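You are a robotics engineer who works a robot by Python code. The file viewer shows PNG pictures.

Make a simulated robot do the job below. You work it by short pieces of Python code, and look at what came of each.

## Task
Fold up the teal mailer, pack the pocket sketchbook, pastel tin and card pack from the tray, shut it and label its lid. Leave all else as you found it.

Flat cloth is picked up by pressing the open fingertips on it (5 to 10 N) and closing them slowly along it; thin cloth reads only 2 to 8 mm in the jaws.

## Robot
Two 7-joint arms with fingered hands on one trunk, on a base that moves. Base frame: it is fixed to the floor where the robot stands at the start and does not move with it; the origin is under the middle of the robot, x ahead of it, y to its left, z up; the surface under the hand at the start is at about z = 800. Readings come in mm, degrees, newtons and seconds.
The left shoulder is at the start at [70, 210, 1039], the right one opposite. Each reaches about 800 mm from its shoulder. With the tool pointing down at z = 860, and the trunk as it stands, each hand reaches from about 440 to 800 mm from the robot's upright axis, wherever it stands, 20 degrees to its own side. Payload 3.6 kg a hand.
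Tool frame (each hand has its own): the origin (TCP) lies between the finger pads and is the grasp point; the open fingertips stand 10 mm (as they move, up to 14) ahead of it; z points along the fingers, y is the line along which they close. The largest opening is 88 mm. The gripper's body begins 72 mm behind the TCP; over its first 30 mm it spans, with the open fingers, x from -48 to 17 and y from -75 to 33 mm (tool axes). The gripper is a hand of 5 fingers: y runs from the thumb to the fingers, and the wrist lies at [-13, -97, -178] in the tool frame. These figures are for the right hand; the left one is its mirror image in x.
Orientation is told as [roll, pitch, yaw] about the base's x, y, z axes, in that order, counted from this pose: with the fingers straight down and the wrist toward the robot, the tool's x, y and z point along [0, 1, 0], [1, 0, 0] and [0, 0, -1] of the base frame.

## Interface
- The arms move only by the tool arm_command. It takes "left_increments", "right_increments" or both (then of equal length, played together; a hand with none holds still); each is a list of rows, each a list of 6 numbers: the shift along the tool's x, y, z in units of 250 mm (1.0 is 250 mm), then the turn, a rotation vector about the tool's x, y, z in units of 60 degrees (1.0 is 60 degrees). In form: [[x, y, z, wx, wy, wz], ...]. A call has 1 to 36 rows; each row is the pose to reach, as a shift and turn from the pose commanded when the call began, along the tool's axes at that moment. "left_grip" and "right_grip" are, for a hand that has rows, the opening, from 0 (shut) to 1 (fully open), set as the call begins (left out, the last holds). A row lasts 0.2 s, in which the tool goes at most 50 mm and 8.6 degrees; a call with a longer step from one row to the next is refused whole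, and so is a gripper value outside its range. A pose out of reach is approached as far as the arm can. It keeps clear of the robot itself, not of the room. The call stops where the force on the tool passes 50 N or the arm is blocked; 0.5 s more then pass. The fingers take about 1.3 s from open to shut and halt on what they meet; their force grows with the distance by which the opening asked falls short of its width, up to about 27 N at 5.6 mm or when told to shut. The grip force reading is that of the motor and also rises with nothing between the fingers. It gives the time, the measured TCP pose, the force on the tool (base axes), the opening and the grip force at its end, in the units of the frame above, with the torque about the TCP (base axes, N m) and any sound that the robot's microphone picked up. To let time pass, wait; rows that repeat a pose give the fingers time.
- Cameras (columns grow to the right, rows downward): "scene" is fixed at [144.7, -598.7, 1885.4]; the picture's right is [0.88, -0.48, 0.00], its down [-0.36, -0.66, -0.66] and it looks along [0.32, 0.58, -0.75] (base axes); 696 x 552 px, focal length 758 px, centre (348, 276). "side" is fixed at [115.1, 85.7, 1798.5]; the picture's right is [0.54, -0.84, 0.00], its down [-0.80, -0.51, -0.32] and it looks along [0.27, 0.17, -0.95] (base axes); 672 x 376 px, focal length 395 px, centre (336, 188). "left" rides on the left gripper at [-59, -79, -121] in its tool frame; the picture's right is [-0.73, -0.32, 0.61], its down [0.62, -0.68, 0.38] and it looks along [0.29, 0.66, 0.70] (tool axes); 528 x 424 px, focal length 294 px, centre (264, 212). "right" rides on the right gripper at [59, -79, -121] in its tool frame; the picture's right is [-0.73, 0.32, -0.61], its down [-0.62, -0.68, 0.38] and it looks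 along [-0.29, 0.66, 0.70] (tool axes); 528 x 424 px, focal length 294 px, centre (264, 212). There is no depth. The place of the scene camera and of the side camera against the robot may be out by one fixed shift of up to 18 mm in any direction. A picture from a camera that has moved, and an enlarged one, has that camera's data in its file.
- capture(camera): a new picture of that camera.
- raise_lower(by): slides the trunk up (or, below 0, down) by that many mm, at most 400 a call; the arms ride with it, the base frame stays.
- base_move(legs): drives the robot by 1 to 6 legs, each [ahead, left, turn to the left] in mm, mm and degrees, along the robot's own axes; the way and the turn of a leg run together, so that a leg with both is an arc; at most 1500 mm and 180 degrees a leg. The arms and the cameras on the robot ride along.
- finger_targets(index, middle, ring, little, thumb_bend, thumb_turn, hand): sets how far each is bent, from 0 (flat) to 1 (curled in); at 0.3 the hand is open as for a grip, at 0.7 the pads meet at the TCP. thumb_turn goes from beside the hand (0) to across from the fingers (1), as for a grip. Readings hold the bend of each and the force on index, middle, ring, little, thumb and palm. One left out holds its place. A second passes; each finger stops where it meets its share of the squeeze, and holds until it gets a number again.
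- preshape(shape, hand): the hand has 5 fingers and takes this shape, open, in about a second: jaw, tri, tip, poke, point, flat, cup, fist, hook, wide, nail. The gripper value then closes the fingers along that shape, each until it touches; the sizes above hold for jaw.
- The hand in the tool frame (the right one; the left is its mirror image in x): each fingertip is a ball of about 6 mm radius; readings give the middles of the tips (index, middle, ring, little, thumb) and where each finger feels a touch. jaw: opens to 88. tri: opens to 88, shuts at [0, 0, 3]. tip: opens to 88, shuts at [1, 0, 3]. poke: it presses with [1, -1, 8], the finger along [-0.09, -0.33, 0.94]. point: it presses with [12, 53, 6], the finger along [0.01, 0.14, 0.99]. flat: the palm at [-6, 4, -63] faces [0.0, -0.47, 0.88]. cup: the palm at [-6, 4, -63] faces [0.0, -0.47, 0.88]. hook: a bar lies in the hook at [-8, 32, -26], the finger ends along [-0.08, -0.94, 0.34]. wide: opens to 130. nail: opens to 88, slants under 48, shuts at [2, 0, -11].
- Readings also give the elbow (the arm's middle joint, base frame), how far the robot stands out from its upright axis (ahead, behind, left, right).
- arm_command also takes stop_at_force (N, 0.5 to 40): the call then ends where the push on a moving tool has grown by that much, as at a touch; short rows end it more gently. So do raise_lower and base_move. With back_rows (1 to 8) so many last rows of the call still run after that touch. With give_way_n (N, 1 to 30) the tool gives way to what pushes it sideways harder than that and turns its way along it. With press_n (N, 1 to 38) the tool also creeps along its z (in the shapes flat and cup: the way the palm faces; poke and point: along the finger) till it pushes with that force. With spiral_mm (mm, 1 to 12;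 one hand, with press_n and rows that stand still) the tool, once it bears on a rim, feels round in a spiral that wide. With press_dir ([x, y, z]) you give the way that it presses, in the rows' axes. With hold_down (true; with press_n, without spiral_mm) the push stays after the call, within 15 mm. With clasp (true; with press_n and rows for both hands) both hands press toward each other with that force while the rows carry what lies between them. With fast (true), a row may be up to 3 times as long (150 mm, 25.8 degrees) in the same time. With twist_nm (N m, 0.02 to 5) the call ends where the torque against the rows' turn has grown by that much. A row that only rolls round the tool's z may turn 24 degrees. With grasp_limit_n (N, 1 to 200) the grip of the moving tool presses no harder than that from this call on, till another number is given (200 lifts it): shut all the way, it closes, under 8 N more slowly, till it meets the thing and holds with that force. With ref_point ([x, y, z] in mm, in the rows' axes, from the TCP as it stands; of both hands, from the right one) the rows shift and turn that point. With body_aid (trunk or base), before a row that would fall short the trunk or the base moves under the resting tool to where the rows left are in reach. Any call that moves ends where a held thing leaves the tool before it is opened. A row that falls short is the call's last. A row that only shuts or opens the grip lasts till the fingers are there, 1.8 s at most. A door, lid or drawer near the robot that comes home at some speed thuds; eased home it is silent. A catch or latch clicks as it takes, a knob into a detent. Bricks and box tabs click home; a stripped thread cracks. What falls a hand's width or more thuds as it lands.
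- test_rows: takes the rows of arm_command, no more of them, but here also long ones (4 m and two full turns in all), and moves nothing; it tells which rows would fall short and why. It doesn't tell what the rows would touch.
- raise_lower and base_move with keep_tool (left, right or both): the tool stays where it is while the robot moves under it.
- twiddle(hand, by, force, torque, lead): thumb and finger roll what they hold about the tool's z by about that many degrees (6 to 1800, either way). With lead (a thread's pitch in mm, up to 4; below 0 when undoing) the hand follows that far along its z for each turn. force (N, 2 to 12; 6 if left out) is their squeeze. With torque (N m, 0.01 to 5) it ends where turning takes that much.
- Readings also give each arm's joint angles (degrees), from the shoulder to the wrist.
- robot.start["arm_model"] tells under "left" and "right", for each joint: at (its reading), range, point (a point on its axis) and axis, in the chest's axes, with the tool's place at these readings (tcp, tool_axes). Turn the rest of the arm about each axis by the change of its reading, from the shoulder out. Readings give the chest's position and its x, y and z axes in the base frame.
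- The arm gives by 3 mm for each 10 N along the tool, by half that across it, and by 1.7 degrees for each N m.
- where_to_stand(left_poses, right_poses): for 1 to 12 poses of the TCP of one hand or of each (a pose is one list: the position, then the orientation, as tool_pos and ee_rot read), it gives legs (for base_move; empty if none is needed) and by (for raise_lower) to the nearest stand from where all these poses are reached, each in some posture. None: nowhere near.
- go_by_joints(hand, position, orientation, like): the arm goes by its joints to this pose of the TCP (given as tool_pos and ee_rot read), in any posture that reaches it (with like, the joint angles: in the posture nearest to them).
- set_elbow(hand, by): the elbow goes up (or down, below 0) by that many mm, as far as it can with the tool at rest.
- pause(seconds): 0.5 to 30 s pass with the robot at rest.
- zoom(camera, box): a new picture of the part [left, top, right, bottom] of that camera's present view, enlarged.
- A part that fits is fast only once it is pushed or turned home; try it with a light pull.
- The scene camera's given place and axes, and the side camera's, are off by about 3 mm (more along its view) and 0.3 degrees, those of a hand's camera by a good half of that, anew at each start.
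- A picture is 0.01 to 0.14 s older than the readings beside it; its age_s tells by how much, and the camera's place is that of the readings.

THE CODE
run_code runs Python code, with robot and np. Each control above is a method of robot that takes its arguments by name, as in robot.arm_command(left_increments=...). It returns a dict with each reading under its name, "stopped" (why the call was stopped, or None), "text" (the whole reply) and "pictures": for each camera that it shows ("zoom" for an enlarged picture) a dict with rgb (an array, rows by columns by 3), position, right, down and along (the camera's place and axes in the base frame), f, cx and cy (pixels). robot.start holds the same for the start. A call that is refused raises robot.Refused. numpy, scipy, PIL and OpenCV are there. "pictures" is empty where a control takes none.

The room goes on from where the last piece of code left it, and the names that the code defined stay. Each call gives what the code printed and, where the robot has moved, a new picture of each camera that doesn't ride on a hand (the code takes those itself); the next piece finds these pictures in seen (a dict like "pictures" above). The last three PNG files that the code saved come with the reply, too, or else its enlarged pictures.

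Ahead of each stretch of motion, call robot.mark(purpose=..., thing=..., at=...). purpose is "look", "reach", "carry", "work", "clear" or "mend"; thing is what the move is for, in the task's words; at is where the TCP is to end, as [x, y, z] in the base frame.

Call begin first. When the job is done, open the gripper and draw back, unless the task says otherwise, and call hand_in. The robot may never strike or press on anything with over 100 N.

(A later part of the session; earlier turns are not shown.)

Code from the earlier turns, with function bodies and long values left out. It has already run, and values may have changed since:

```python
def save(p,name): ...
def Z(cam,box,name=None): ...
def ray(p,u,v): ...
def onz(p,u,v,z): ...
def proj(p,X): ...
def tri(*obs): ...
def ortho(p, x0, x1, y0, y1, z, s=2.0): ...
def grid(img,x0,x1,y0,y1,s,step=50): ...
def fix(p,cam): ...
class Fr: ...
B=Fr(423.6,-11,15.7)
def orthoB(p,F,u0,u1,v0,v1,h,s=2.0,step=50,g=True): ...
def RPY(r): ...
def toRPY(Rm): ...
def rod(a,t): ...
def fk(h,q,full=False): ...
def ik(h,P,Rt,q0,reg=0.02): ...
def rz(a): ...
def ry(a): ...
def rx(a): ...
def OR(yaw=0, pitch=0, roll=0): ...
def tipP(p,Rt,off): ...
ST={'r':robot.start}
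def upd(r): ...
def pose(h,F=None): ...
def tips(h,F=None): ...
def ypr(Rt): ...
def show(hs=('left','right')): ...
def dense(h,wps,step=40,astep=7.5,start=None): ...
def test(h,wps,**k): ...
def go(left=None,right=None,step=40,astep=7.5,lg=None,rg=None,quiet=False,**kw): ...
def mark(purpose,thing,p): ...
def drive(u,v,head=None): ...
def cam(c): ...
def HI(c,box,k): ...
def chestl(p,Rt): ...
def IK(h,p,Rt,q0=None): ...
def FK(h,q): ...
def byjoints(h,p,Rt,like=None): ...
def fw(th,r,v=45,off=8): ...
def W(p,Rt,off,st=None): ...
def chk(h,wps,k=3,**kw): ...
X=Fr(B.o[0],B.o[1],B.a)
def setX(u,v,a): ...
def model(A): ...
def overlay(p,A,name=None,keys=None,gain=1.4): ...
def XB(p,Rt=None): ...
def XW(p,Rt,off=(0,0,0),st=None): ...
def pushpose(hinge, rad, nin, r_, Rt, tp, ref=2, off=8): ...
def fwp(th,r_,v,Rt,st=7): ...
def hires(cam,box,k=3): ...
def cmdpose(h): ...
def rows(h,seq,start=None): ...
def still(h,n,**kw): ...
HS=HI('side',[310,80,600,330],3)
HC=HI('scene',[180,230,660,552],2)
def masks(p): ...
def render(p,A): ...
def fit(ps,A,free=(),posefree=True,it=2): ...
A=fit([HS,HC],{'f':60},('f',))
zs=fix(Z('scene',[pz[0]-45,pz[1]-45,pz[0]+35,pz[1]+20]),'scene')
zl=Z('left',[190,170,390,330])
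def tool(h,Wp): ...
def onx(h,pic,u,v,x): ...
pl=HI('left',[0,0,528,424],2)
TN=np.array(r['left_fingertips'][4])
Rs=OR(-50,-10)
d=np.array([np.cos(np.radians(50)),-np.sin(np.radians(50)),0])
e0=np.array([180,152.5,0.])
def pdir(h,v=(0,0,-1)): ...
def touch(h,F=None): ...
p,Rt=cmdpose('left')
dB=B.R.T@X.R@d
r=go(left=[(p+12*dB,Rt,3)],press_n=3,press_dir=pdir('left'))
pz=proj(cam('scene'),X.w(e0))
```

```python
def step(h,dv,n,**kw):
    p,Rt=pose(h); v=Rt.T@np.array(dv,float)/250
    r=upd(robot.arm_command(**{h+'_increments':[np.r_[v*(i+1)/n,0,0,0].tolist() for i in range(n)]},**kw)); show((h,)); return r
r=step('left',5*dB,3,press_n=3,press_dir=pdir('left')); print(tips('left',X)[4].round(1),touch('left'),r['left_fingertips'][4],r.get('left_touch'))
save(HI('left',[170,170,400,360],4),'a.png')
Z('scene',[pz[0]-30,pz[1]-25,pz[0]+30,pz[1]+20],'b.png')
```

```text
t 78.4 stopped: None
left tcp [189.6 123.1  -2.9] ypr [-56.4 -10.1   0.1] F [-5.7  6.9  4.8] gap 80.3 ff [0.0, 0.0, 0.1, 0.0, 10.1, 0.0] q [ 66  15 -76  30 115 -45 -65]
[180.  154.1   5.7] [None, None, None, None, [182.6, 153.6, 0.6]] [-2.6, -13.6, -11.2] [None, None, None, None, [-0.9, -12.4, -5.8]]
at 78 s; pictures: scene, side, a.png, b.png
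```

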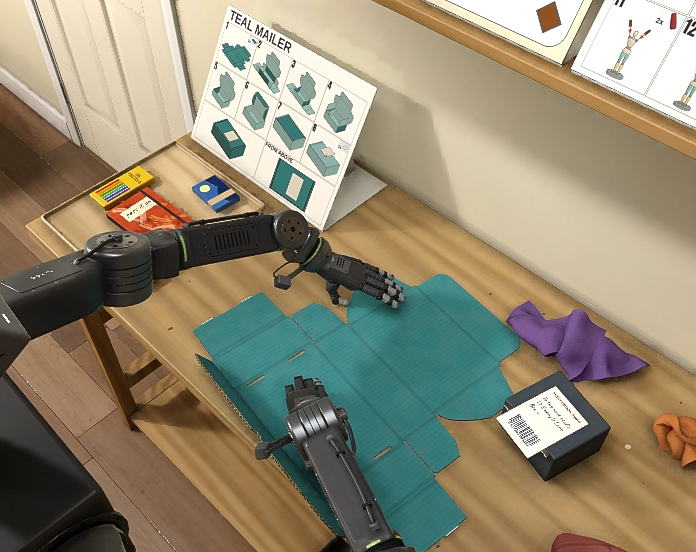

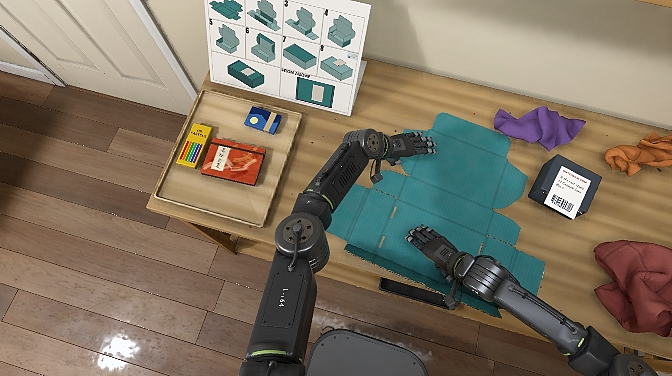

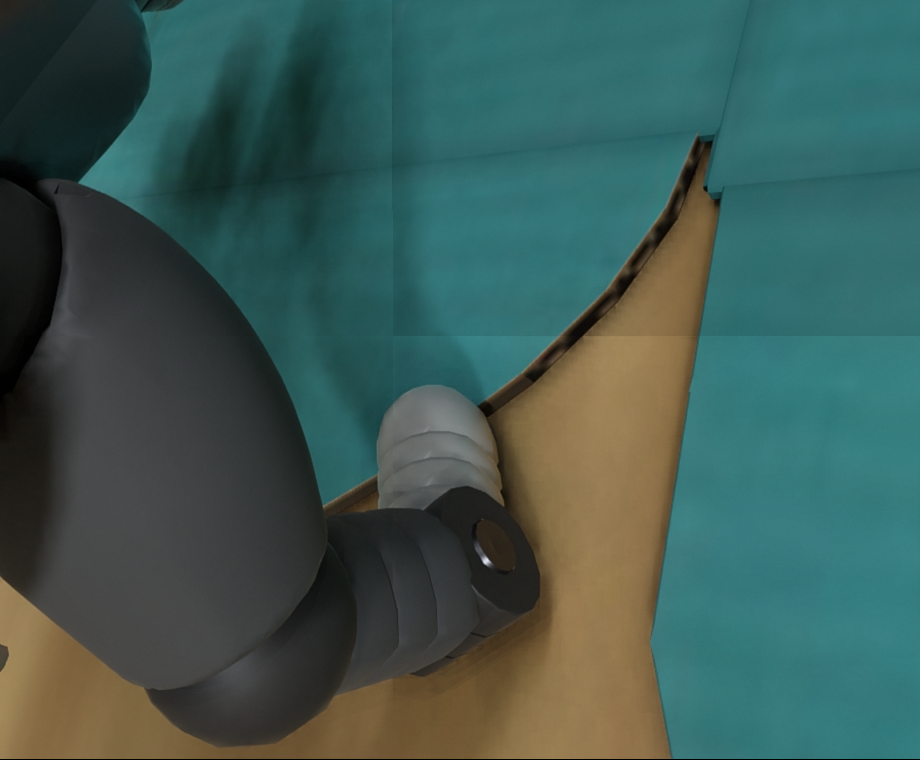

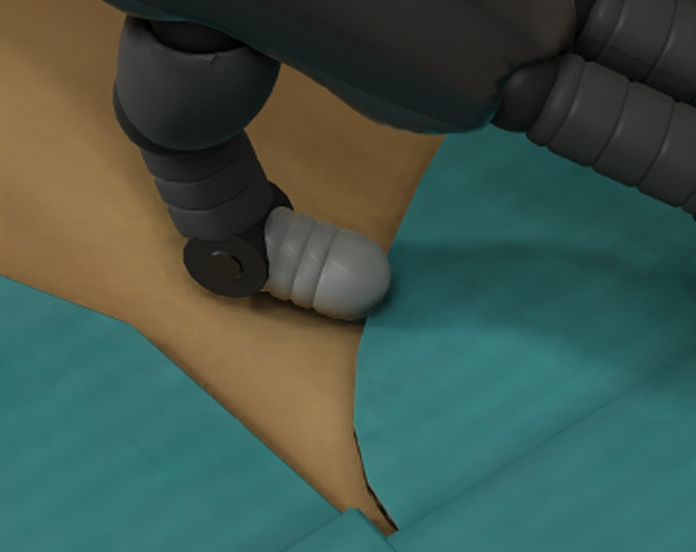

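```python
r=step('left',np.array([0,0,8.])+0.5*dB,4); print(tips('left',X)[4].round(1),touch('left'),r['left_fingertips'][4],r.get('left_touch'))
save(HI('left',[170,170,400,360],4),'a.png')
Z('scene',[pz[0]-30,pz[1]-25,pz[0]+30,pz[1]+20],'b.png')
```

```text
t 79.6 stopped: None
left tcp [190.7 120.6   1.9] ypr [-56.4 -10.2  -0. ] F [-3.7  5.1 -0.7] gap 81.8 ff [0.0, 0.0, 0.0, 0.0, 6.1, 0.0] q [ 67  16 -76  32 114 -44 -64]
[179.8 153.5   8.9] [None, None, None, None, [184.4, 150.7, 3.6]] [-2.7, -16.2, -10.0] [None, None, None, None, [-1.0, -12.1, -3.9]]
at 80 s; pictures: scene, side, a.png, b.png
```

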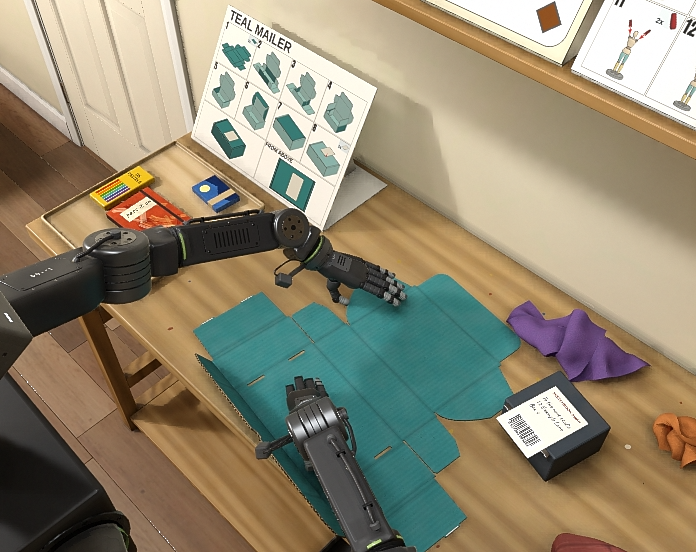

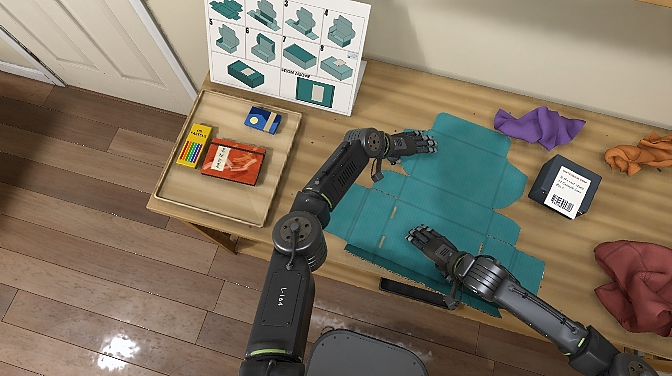

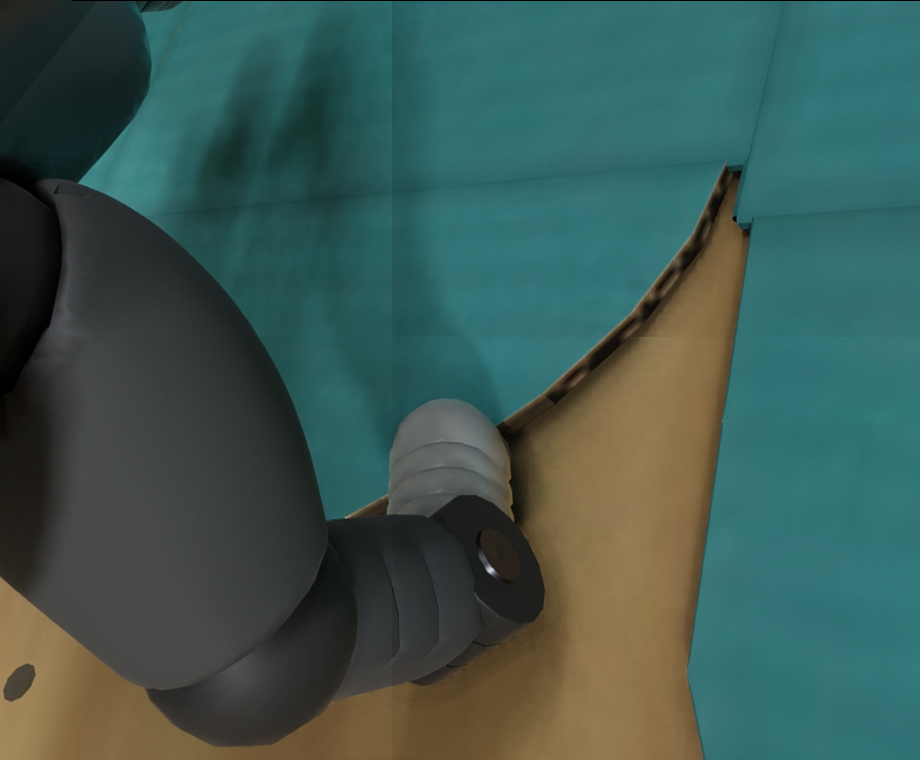

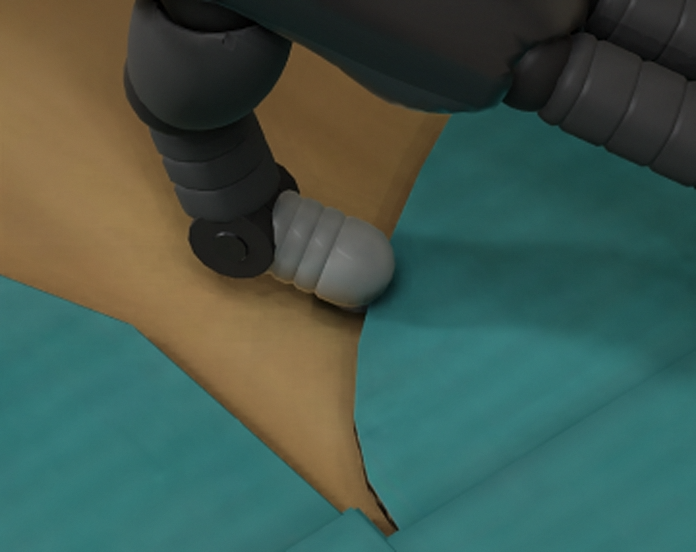

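```python
def XV(v): return B.R.T@X.R@np.array(v,float)
def flapstep(d0,d1,N=7,L=38,n=5):
    a0,a1=np.radians([d0,d1]); am=(a0+a1)/2
    dv=L*np.array([0,np.cos(a1)-np.cos(a0),np.sin(a1)-np.sin(a0)])
    nn=np.array([0.6,-0.8*np.cos(am),-0.8*np.sin(am)])
    r=step('left',XV(dv),n,press_n=N,press_dir=pdir('left',XV(nn))); print(tips('left',X)[4].round(1),touch('left')); return r
r=flapstep(5,20)
if r['left_finger forces'][4]>3: r=flapstep(20,35)
save(HI('left',[170,130,440,360],3),'a.png')
Z('scene',[pz[0]-50,pz[1]-55,pz[0]+70,pz[1]+40],'b.png')
```

```text
t 81.2 stopped: None
left tcp [191.3 118.2  11.7] ypr [-56.4 -10.1   0. ] F [-3.4  6.3 -1.5] gap 82.8 ff [0.1, 0.1, 0.0, 0.0, 6.3, 0.0] q [ 68  17 -77  35 113 -44 -60]
[181.1 151.4  17.9] [None, None, None, None, [185.7, 150.0, 11.2]]
t 82.9 stopped: None
left tcp [192.4 110.6  21.4] ypr [-56.5 -10.2   0.1] F [-0.2 -0.  -0.5] gap 79.4 ff [0.1, 0.0, 0.0, 0.1, 0.1, 0.0] q [ 68  18 -78  38 112 -44 -58]
[184.7 142.2  30.9] []
at 83 s; pictures: scene, side, a.png, b.png
```

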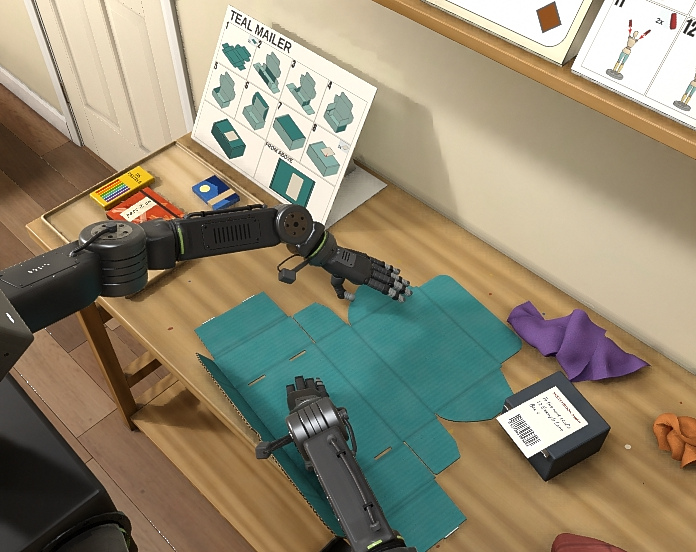

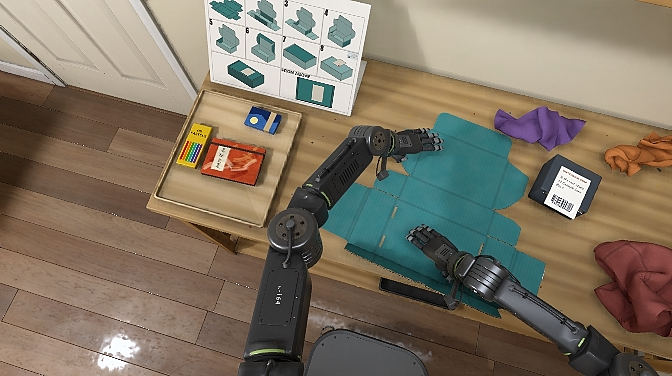

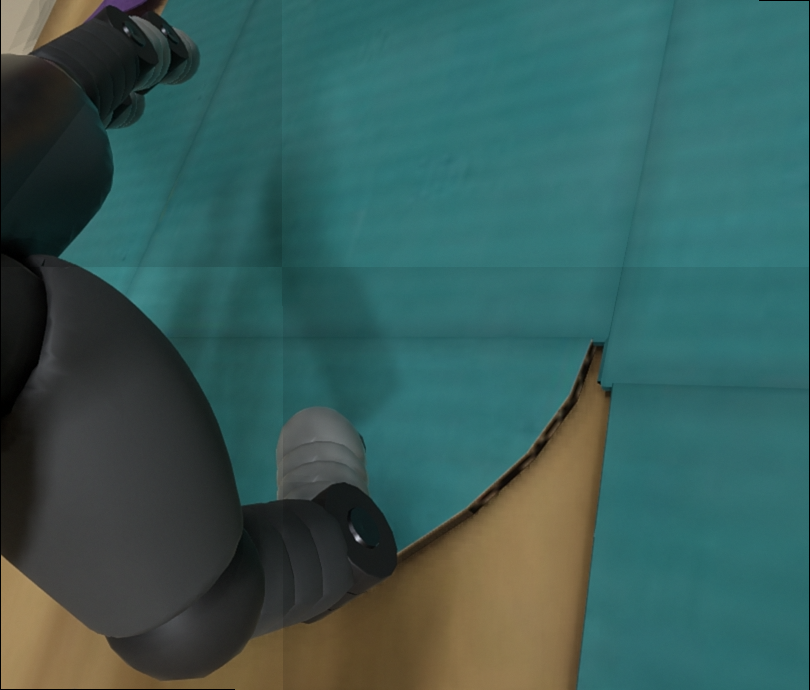

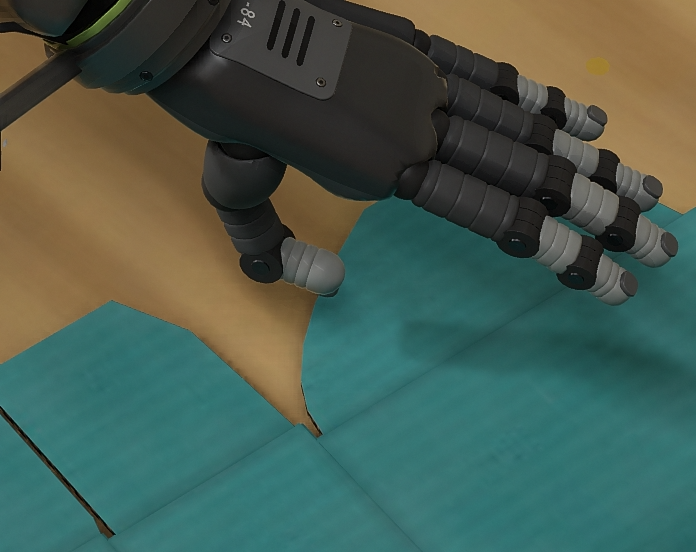

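```python
def look(A,free=(),posefree=True,names=('a.png','b.png'),sb=[300,80,600,335],cb=[170,200,620,552]):
    global HS,HC
    HS=HI('side',sb,3); HC=HI('scene',cb,2)
    A=fit([HS,HC],A,free,posefree) if (free or posefree) else A
    if names: overlay(HS,A,names[0]); overlay(HC,A,names[1])
    return A
A=look({'f':61,'lL':0},('lL',))
show()
```

```text
uva [-15.2  -0.1  -7.3] {'f': 61.0, 'lL': 1.9} 11846
t 82.9 stopped: None
left tcp [192.4 110.6  21.4] ypr [-56.5 -10.2   0.1] F [-0.2 -0.  -0.5] gap 79.4 ff [0.1, 0.0, 0.0, 0.1, 0.1, 0.0] q [ 68  18 -78  38 112 -44 -58]
right tcp [-49.    1.   -3.8] ypr [57.7 -1.6 -0.6] F [ 2.6 -1.7 27.8] gap 129.9 ff [0.0, 17.0, 0.0, 0.1, 10.7, 0.0] q [ 51  37 -79 109  46 -50  16]
at 83 s; pictures: a.png, b.png
```

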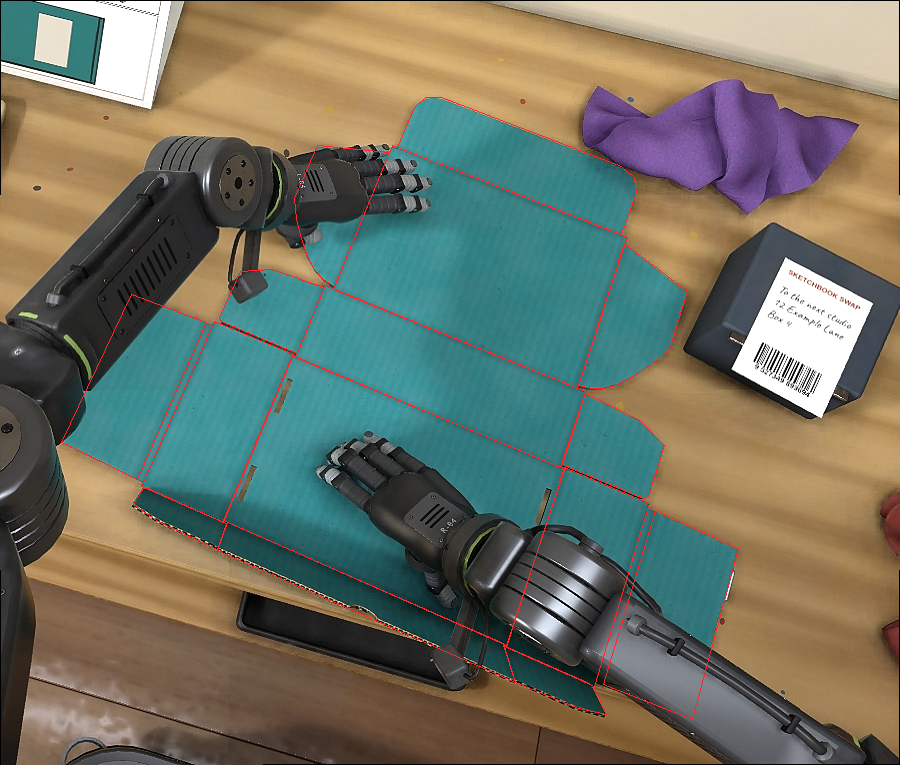

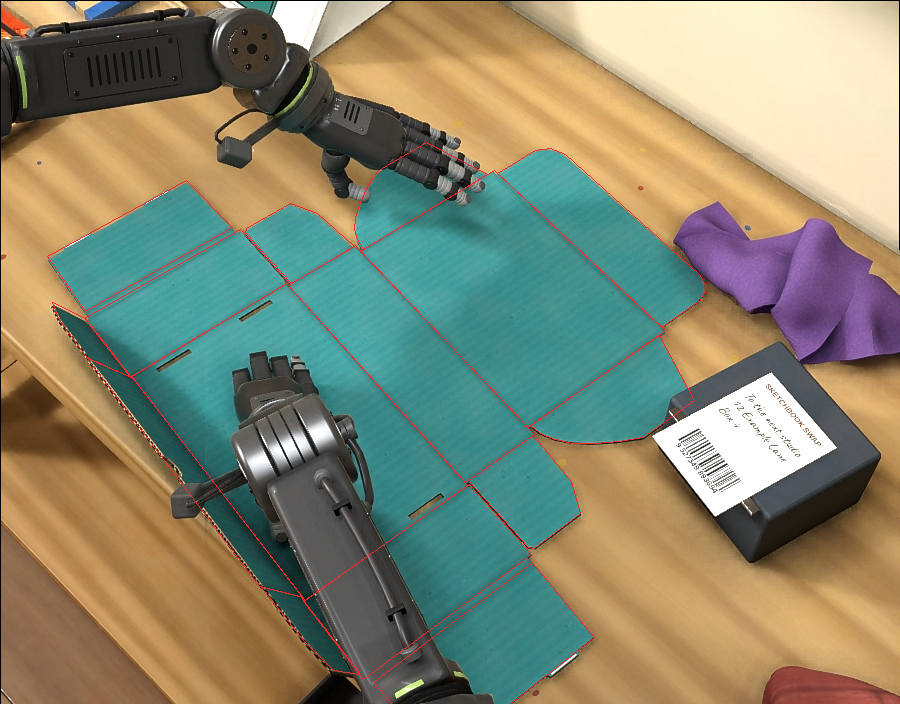

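```python
TN=np.array([-1.8,-13.0,-11.3]); Re=OR(-66,-10)
mark('reach','teal mailer back ear',XB([112,201,5]))
w=[XW([150,190,32],OR(-58,-10),TN,25),XW([113,211,20],Re,TN,20),XW([112,210,8],Re,TN,6)]
test('left',w); go(left=w); print(tips('left',X)[4].round(1))
r=step('left',XV([0,-1,0]),3,press_n=3,press_dir=pdir('left')); print(tips('left',X)[4].round(1),touch('left'))
save(HI('left',[170,170,400,360],4),'a.png')
```

```text
left 9 every row is in reach
left fingertips at the last pose, as now bent (base frame): [[529.0, 129.0, 835.0], [550.0, 131.0, 832.0], [562.0, 146.0, 835.0], [566.0, 173.0, 842.0], [487.0, 209.0, 810.0]]
t 85.4 stopped: None
left tcp [126.5 179.9   0.2] ypr [-73.   -9.9  -0.2] F [ 1.5  0.1 -0.4] gap 79.4 ff [0.0, 0.0, 0.0, 0.0, 0.0, 0.0] q [ 62  30 -71  48 116 -58 -76]
[109.5 209.6   9.7]
t 86.3 stopped: None
left tcp [126.3 178.1  -2.2] ypr [-73.1  -9.9  -0.3] F [0.1 0.6 1.4] gap 79.4 ff [0.1, 0.1, 0.0, 0.0, 0.8, 0.0] q [ 62  30 -71  47 116 -57 -76]
[109.6 207.8   7.3] [None, None, None, None, [112.6, 210.4, -0.8]]
at 86 s; pictures: scene, side, a.png
```

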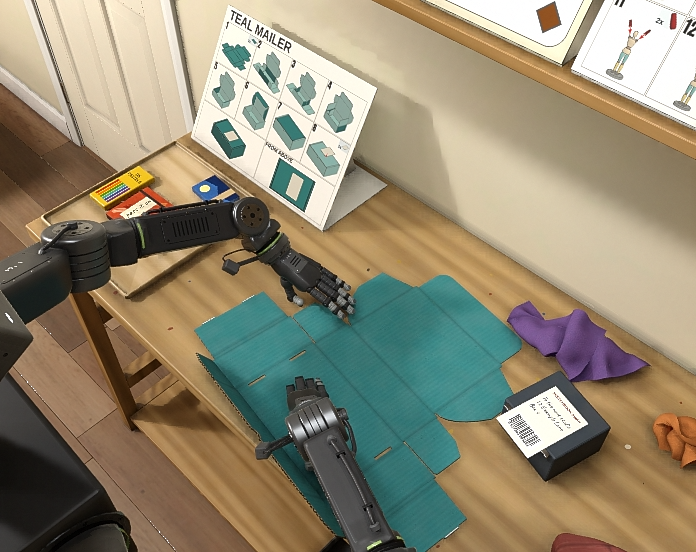

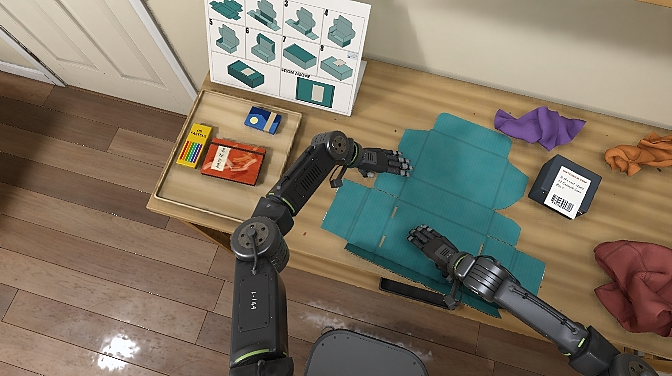

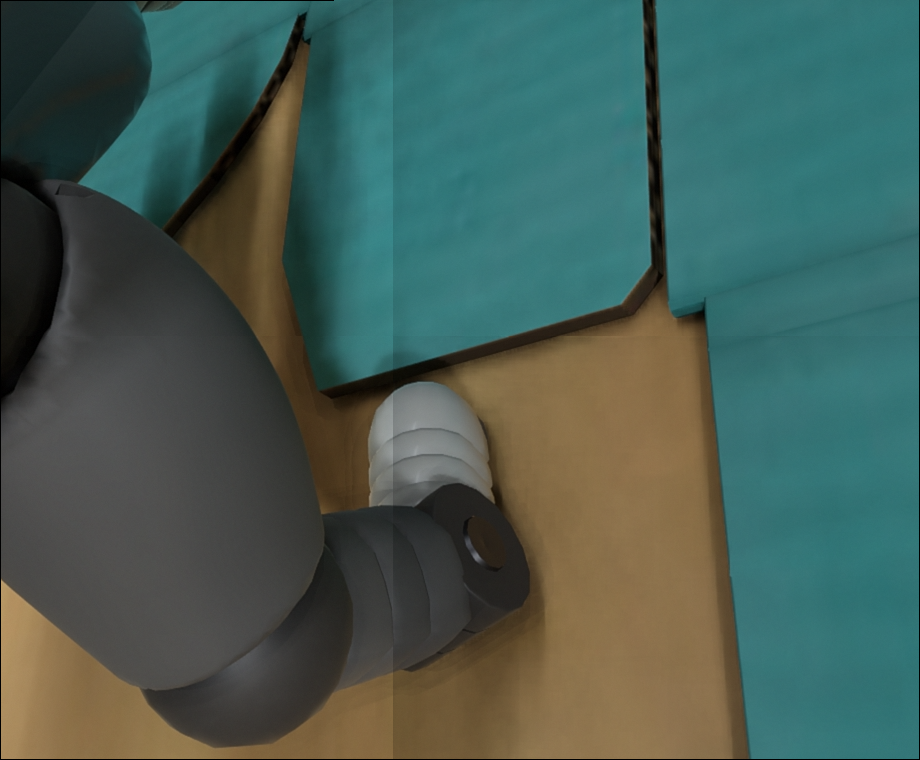

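```python
def edgearc(h,sg,d0,d1,L,N,n=None):
    a0,a1=np.radians([d0,d1]); am=(a0+a1)/2; n=n or int(np.ceil(L*abs(a1-a0)/5.5)); Rt=pose(h)[1]
    rw=[np.r_[Rt.T@XV(L*np.array([0,sg*(np.cos(a)-np.cos(a0)),np.sin(a)-np.sin(a0)]))/250,0,0,0].tolist() for a in np.linspace(a0,a1,n+1)[1:]]
    r=upd(robot.arm_command(**{h+'_increments':rw},press_n=N,press_dir=pdir(h,XV([0,-sg*np.cos(am),-np.sin(am)]))))
    show((h,)); print('   thumb',tips(h,X)[4].round(1),touch(h)); return r
mark('work','teal mailer back ear',XB([112,108,78]))
r=step('left',XV([0,-11,0]),4,press_n=2.5,press_dir=pdir('left')); print(tips('left',X)[4].round(1),touch('left'))
Fv=(np.array(r['left_wrist_force'])@X.R)[1]; print(Fv)
if Fv>2.5:
    r=edgearc('left',1,0,28,75,5.5)
    if r['left_finger forces'][4]>2.5: r=edgearc('left',1,28,62,75,5.5)
save(HI('left',[130,130,450,400],3),'a.png')
pz=proj(cam('scene'),X.w([112,160,30])); Z('scene',[pz[0]-60,pz[1]-55,pz[0]+60,pz[1]+40],'b.png')
```

```text
t 87.6 stopped: None
left tcp [126.4 171.1  -3.4] ypr [-73.1  -9.8  -0.3] F [-0.7  7.   4.1] gap 79.8 ff [0.0, 0.0, 0.0, 0.0, 7.6, 0.1] q [ 62  29 -71  48 115 -56 -75]
[111.3 201.9   5.7] [None, None, None, None, [109.3, 197.5, 0.1]]
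6.8092647436439115
t 89.7 stopped: None
left tcp [122.4 163.4  31.6] ypr [-72.9  -9.8  -0.4] F [0.7 5.8 2.5] gap 81.3 ff [0.0, 0.0, 0.0, 0.0, 6.7, 0.1] q [ 64  32 -71  56 113 -57 -68]
   thumb [108.2 194.3  39.8] [None, None, None, None, [106.3, 189.3, 33.4]]
t 92.0 stopped: None
left tcp [120.8 131.5  63.1] ypr [-72.9  -9.8  -0.4] F [0.2 1.7 1.3] gap 79.2 ff [0.0, 0.0, 0.0, 0.1, 2.3, 0.0] q [ 67  32 -72  63 110 -55 -59]
   thumb [111.5 161.3  73.2] [None, None, None, None, [109.4, 154.5, 68.3]]
at 92 s; pictures: scene, side, a.png, b.png
```

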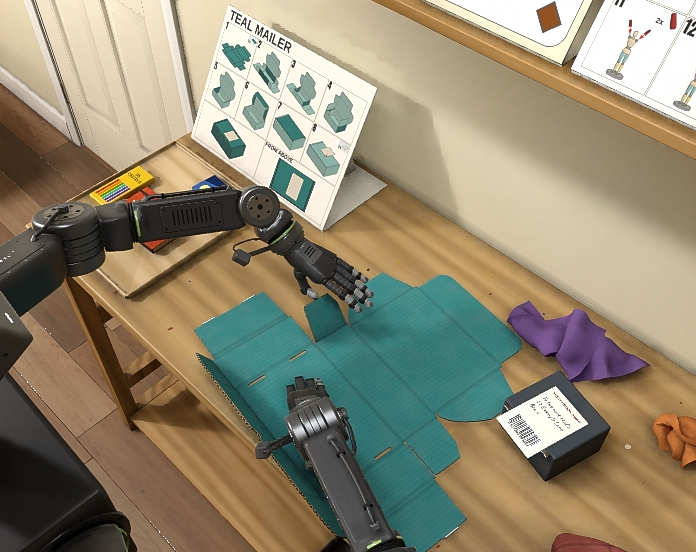

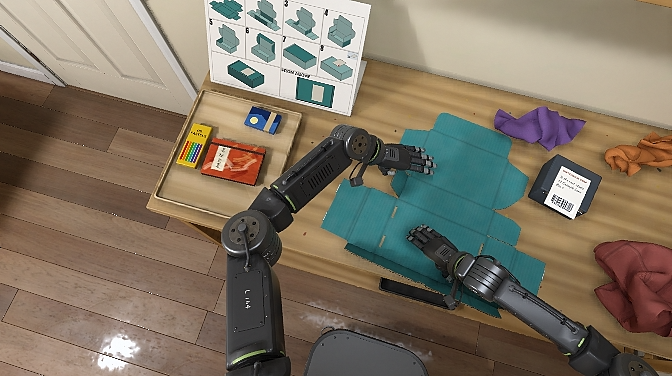

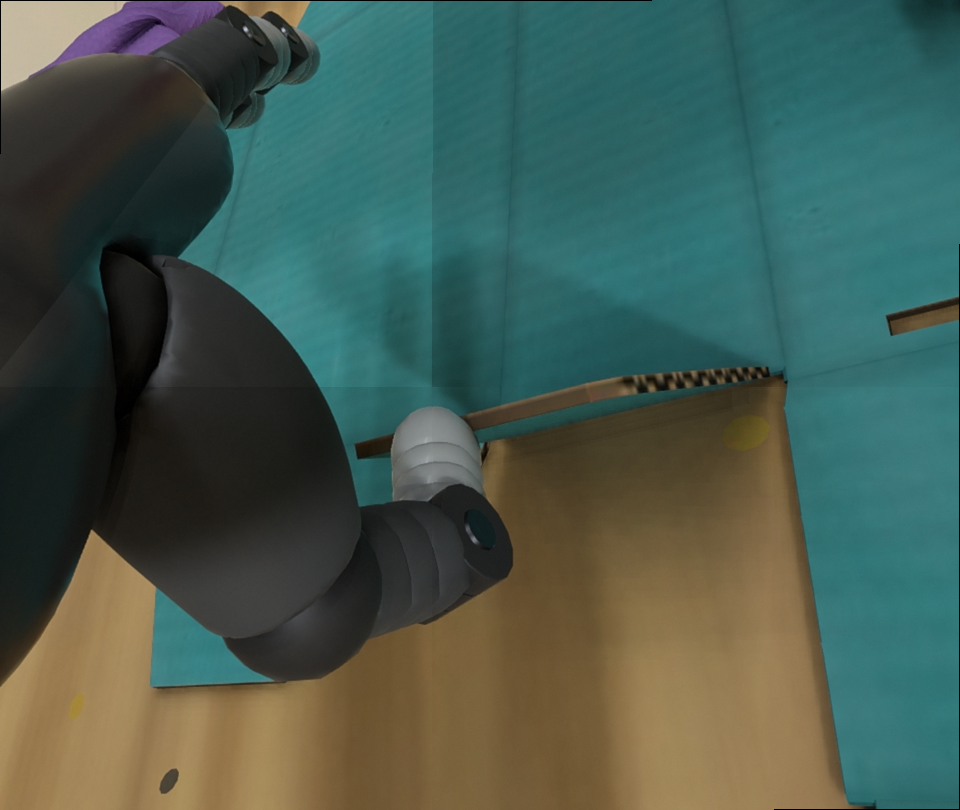

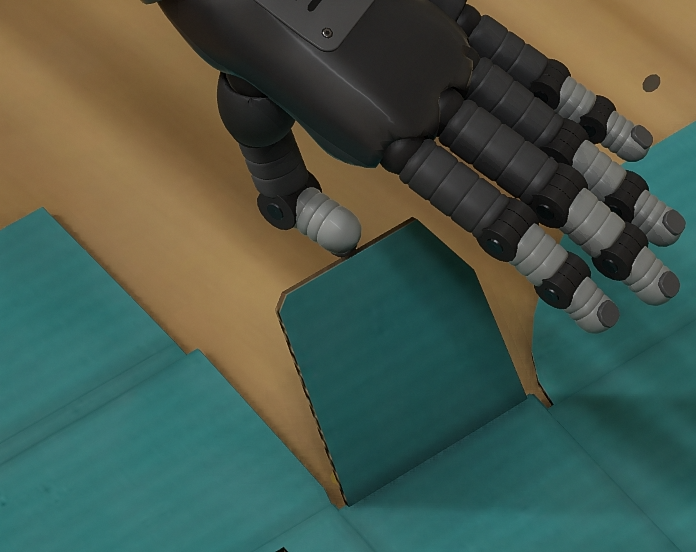

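```python
r=edgearc('left',1,62,84,75,5.5)
r=edgearc('left',1,84,106,75,5.5)
A['bL']=105
A=look(A,('bL',),posefree=False,names=None)
pz=proj(cam('scene'),X.w([112,130,50])); Z('scene',[pz[0]-60,pz[1]-55,pz[0]+60,pz[1]+40],'b.png')
```

```text
t 93.8 stopped: None
left tcp [116.4 103.1  71.7] ypr [-73.2  -9.8  -0.3] F [-0.4  1.2  4.5] gap 78.3 ff [0.1, 0.0, 0.1, 0.0, 3.9, 0.1] q [ 67  31 -73  65 107 -54 -54]
   thumb [111.5 131.6  82.5] [None, None, None, None, [112.9, 126.1, 77.4]]
t 95.7 stopped: None
left tcp [112.3  73.7  67. ] ypr [-73.2  -9.9  -0.3] F [-0.9  0.5  2.4] gap 77.4 ff [0.1, 0.0, 0.0, 0.1, 2.4, 0.1] q [ 67  28 -74  66 104 -51 -51]
   thumb [109.8 100.9  78.4] [None, None, None, None, [107.9, 96.0, 72.3]]
uva [-15.2  -0.1  -7.3] {'f': 61.0, 'lL': 1.9, 'bL': 113.8} 11724
at 96 s; pictures: scene, side, b.png
```

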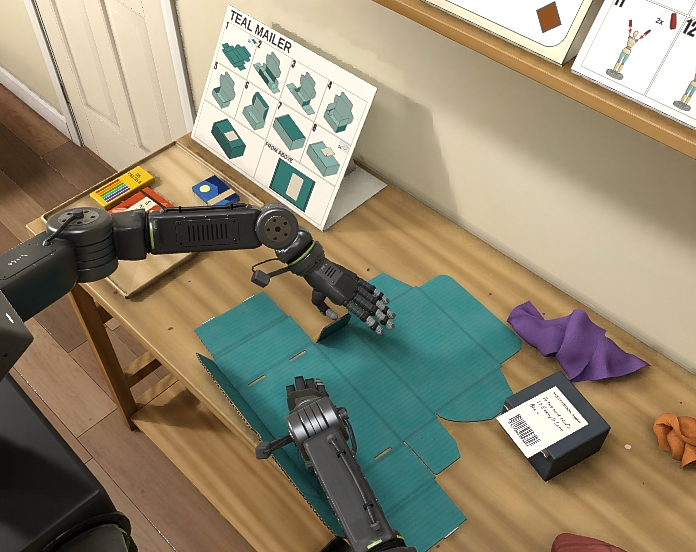

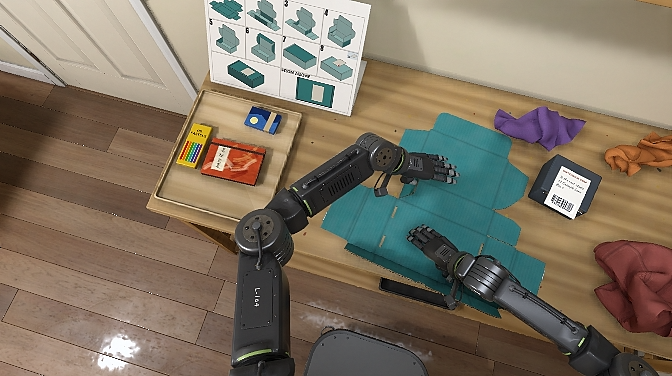

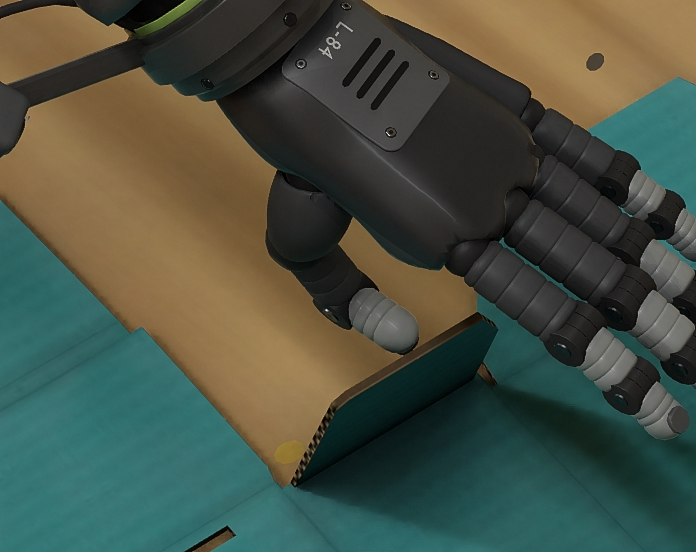

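```python
Ri=OR(-80,-10)
t=tips('left',X)[4]
mark('reach','teal mailer side wall',XB([0,282,5]))
w=[XW(t+[0,3,14],Re,TN,8),XW([100,170,100],Re,TN,30),XW([20,285,60],Ri,TN,40),XW([0,291,20],Ri,TN,22),XW([0,290,7],Ri,TN,7)]
test('left',w); go(left=w); print(tips('left',X)[4].round(1))
r=step('left',XV([0,-2,0]),3,press_n=3,press_dir=pdir('left')); print(tips('left',X)[4].round(1),touch('left'))
A['bL']=60
A=look(A,('bL',))
overlay(HI('left',[130,130,450,400],3),A,'c.png',gain=1.1)
```

```text
left 15 every row is in reach
left fingertips at the last pose, as now bent (base frame): [[387.0, 186.0, 832.0], [408.0, 183.0, 829.0], [423.0, 195.0, 832.0], [434.0, 220.0, 839.0], [366.0, 274.0, 807.0]]
t 99.8 stopped: None
left tcp [ 24.1 275.8  -2.5] ypr [-87.2  -9.8   0.1] F [ 0.  -0.6  0.2] gap 79.0 ff [0.0, 0.1, 0.0, 0.0, 0.6, 0.1] q [ 53  50 -66  68 120 -68 -88]
[ -1.  292.2   7. ]
t 100.6 stopped: None
left tcp [ 24.1 273.6  -2.6] ypr [-87.2  -9.7   0.2] F [0.7 1.6 3.2] gap 78.8 ff [0.0, 0.1, 0.0, 0.1, 3.7, 0.0] q [ 53  50 -66  68 120 -67 -88]
[ -0.8 290.1   6.9] [None, None, None, None, [3.0, 291.8, 0.4]]
uva [-15.5  -0.1  -7.3] {'f': 61.0, 'lL': 1.9, 'bL': 57.1} 11046
at 101 s; pictures: scene, side, a.png, b.png, c.png
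```

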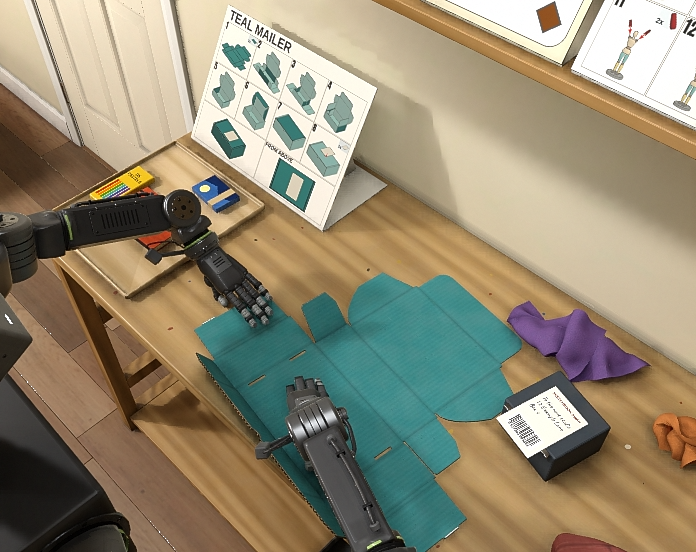

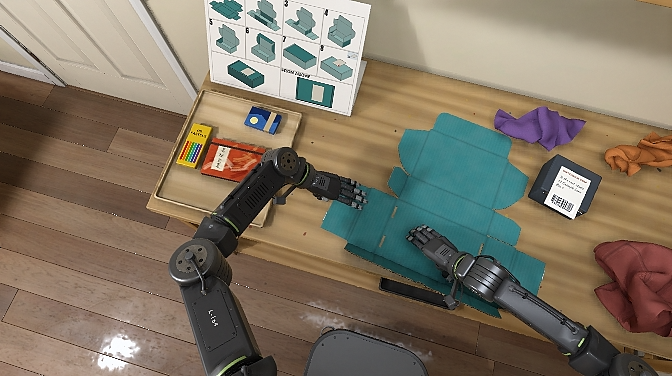

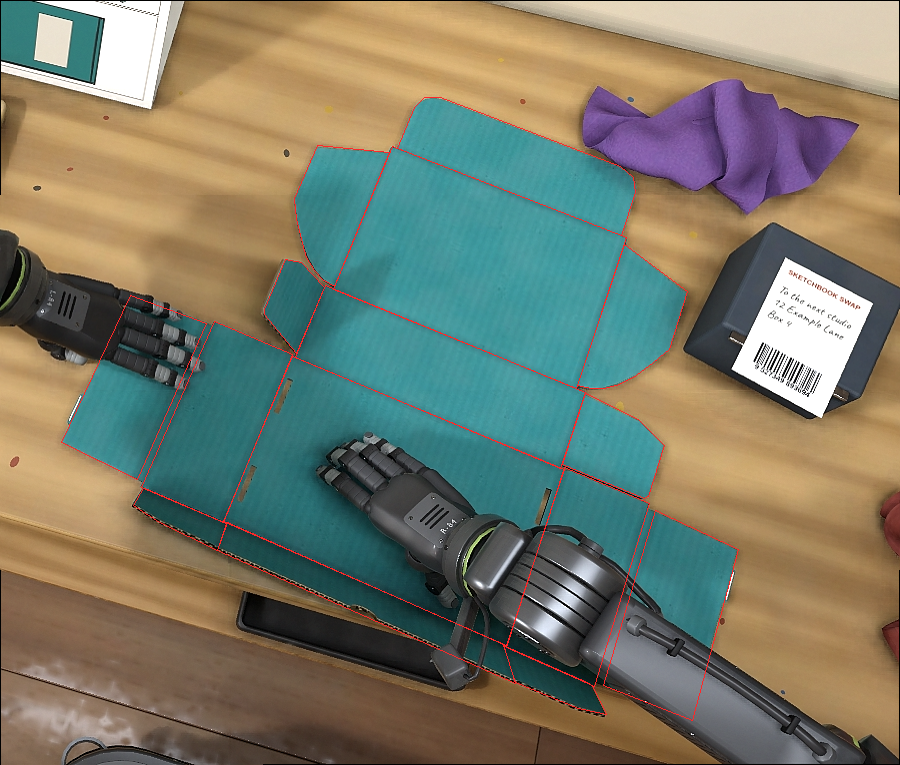

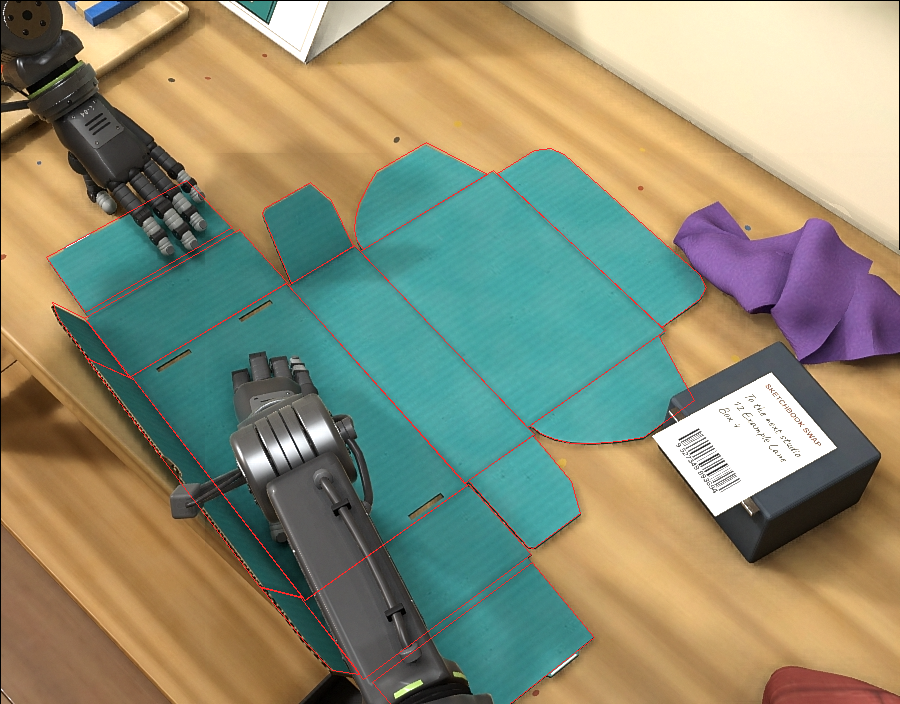

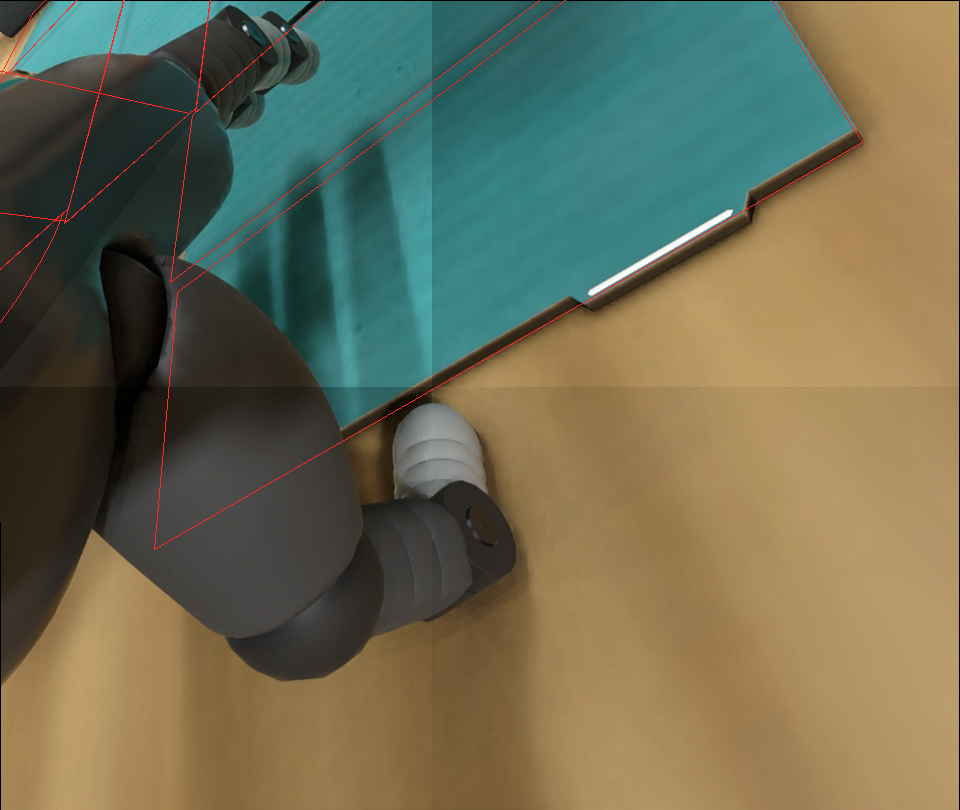

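```python
mark('work','teal mailer side wall',XB([0,155,66]))
r=step('left',XV([0,-13.5,0]),4,press_n=2.5,press_dir=pdir('left')); print(tips('left',X)[4].round(1),touch('left'))
Fv=(np.array(r['left_wrist_force'])@X.R)[1]; print(Fv)
if Fv>5:
    r=edgearc('left',1,0,28,75,11)
    if r['left_finger forces'][4]>4: r=edgearc('left',1,28,58,75,12)
save(HI('left',[130,130,450,400],3),'a.png')
pz=proj(cam('scene'),X.w([0,220,30])); Z('scene',[pz[0]-70,pz[1]-65,pz[0]+70,pz[1]+45],'b.png')
```

```text
t 101.9 stopped: None
left tcp [ 22.8 261.4  -2.2] ypr [-87.1  -9.7   0.2] F [0.8 6.9 4.2] gap 80.0 ff [0.0, 0.1, 0.1, 0.1, 8.8, 0.0] q [ 53  50 -66  70 118 -66 -86]
[  1.1 279.4   6.7] [None, None, None, None, [-0.6, 275.8, 1.8]]
6.986692675806094
t 103.8 stopped: None
left tcp [ 20.7 252.3  30.6] ypr [-87.2  -9.6   0.2] F [ 3.  10.1  2.8] gap 83.3 ff [0.1, 0.1, 0.0, 0.0, 10.9, 0.0] q [ 55  52 -66  76 117 -66 -80]
   thumb [2.000e-01 2.733e+02 3.680e+01] [None, None, None, None, [-3.9, 268.4, 30.2]]
t 105.9 stopped: None
left tcp [ 18.1 225.3  60.9] ypr [-87.2  -9.6   0.2] F [-1.   4.7  4.8] gap 78.8 ff [0.0, 0.1, 0.0, 0.0, 6.8, 0.0] q [ 57  53 -66  83 115 -65 -73]
   thumb [  1.2 242.8  71. ] [None, None, None, None, [5.5, 236.8, 65.3]]
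at 106 s; pictures: scene, side, a.png, b.png
```

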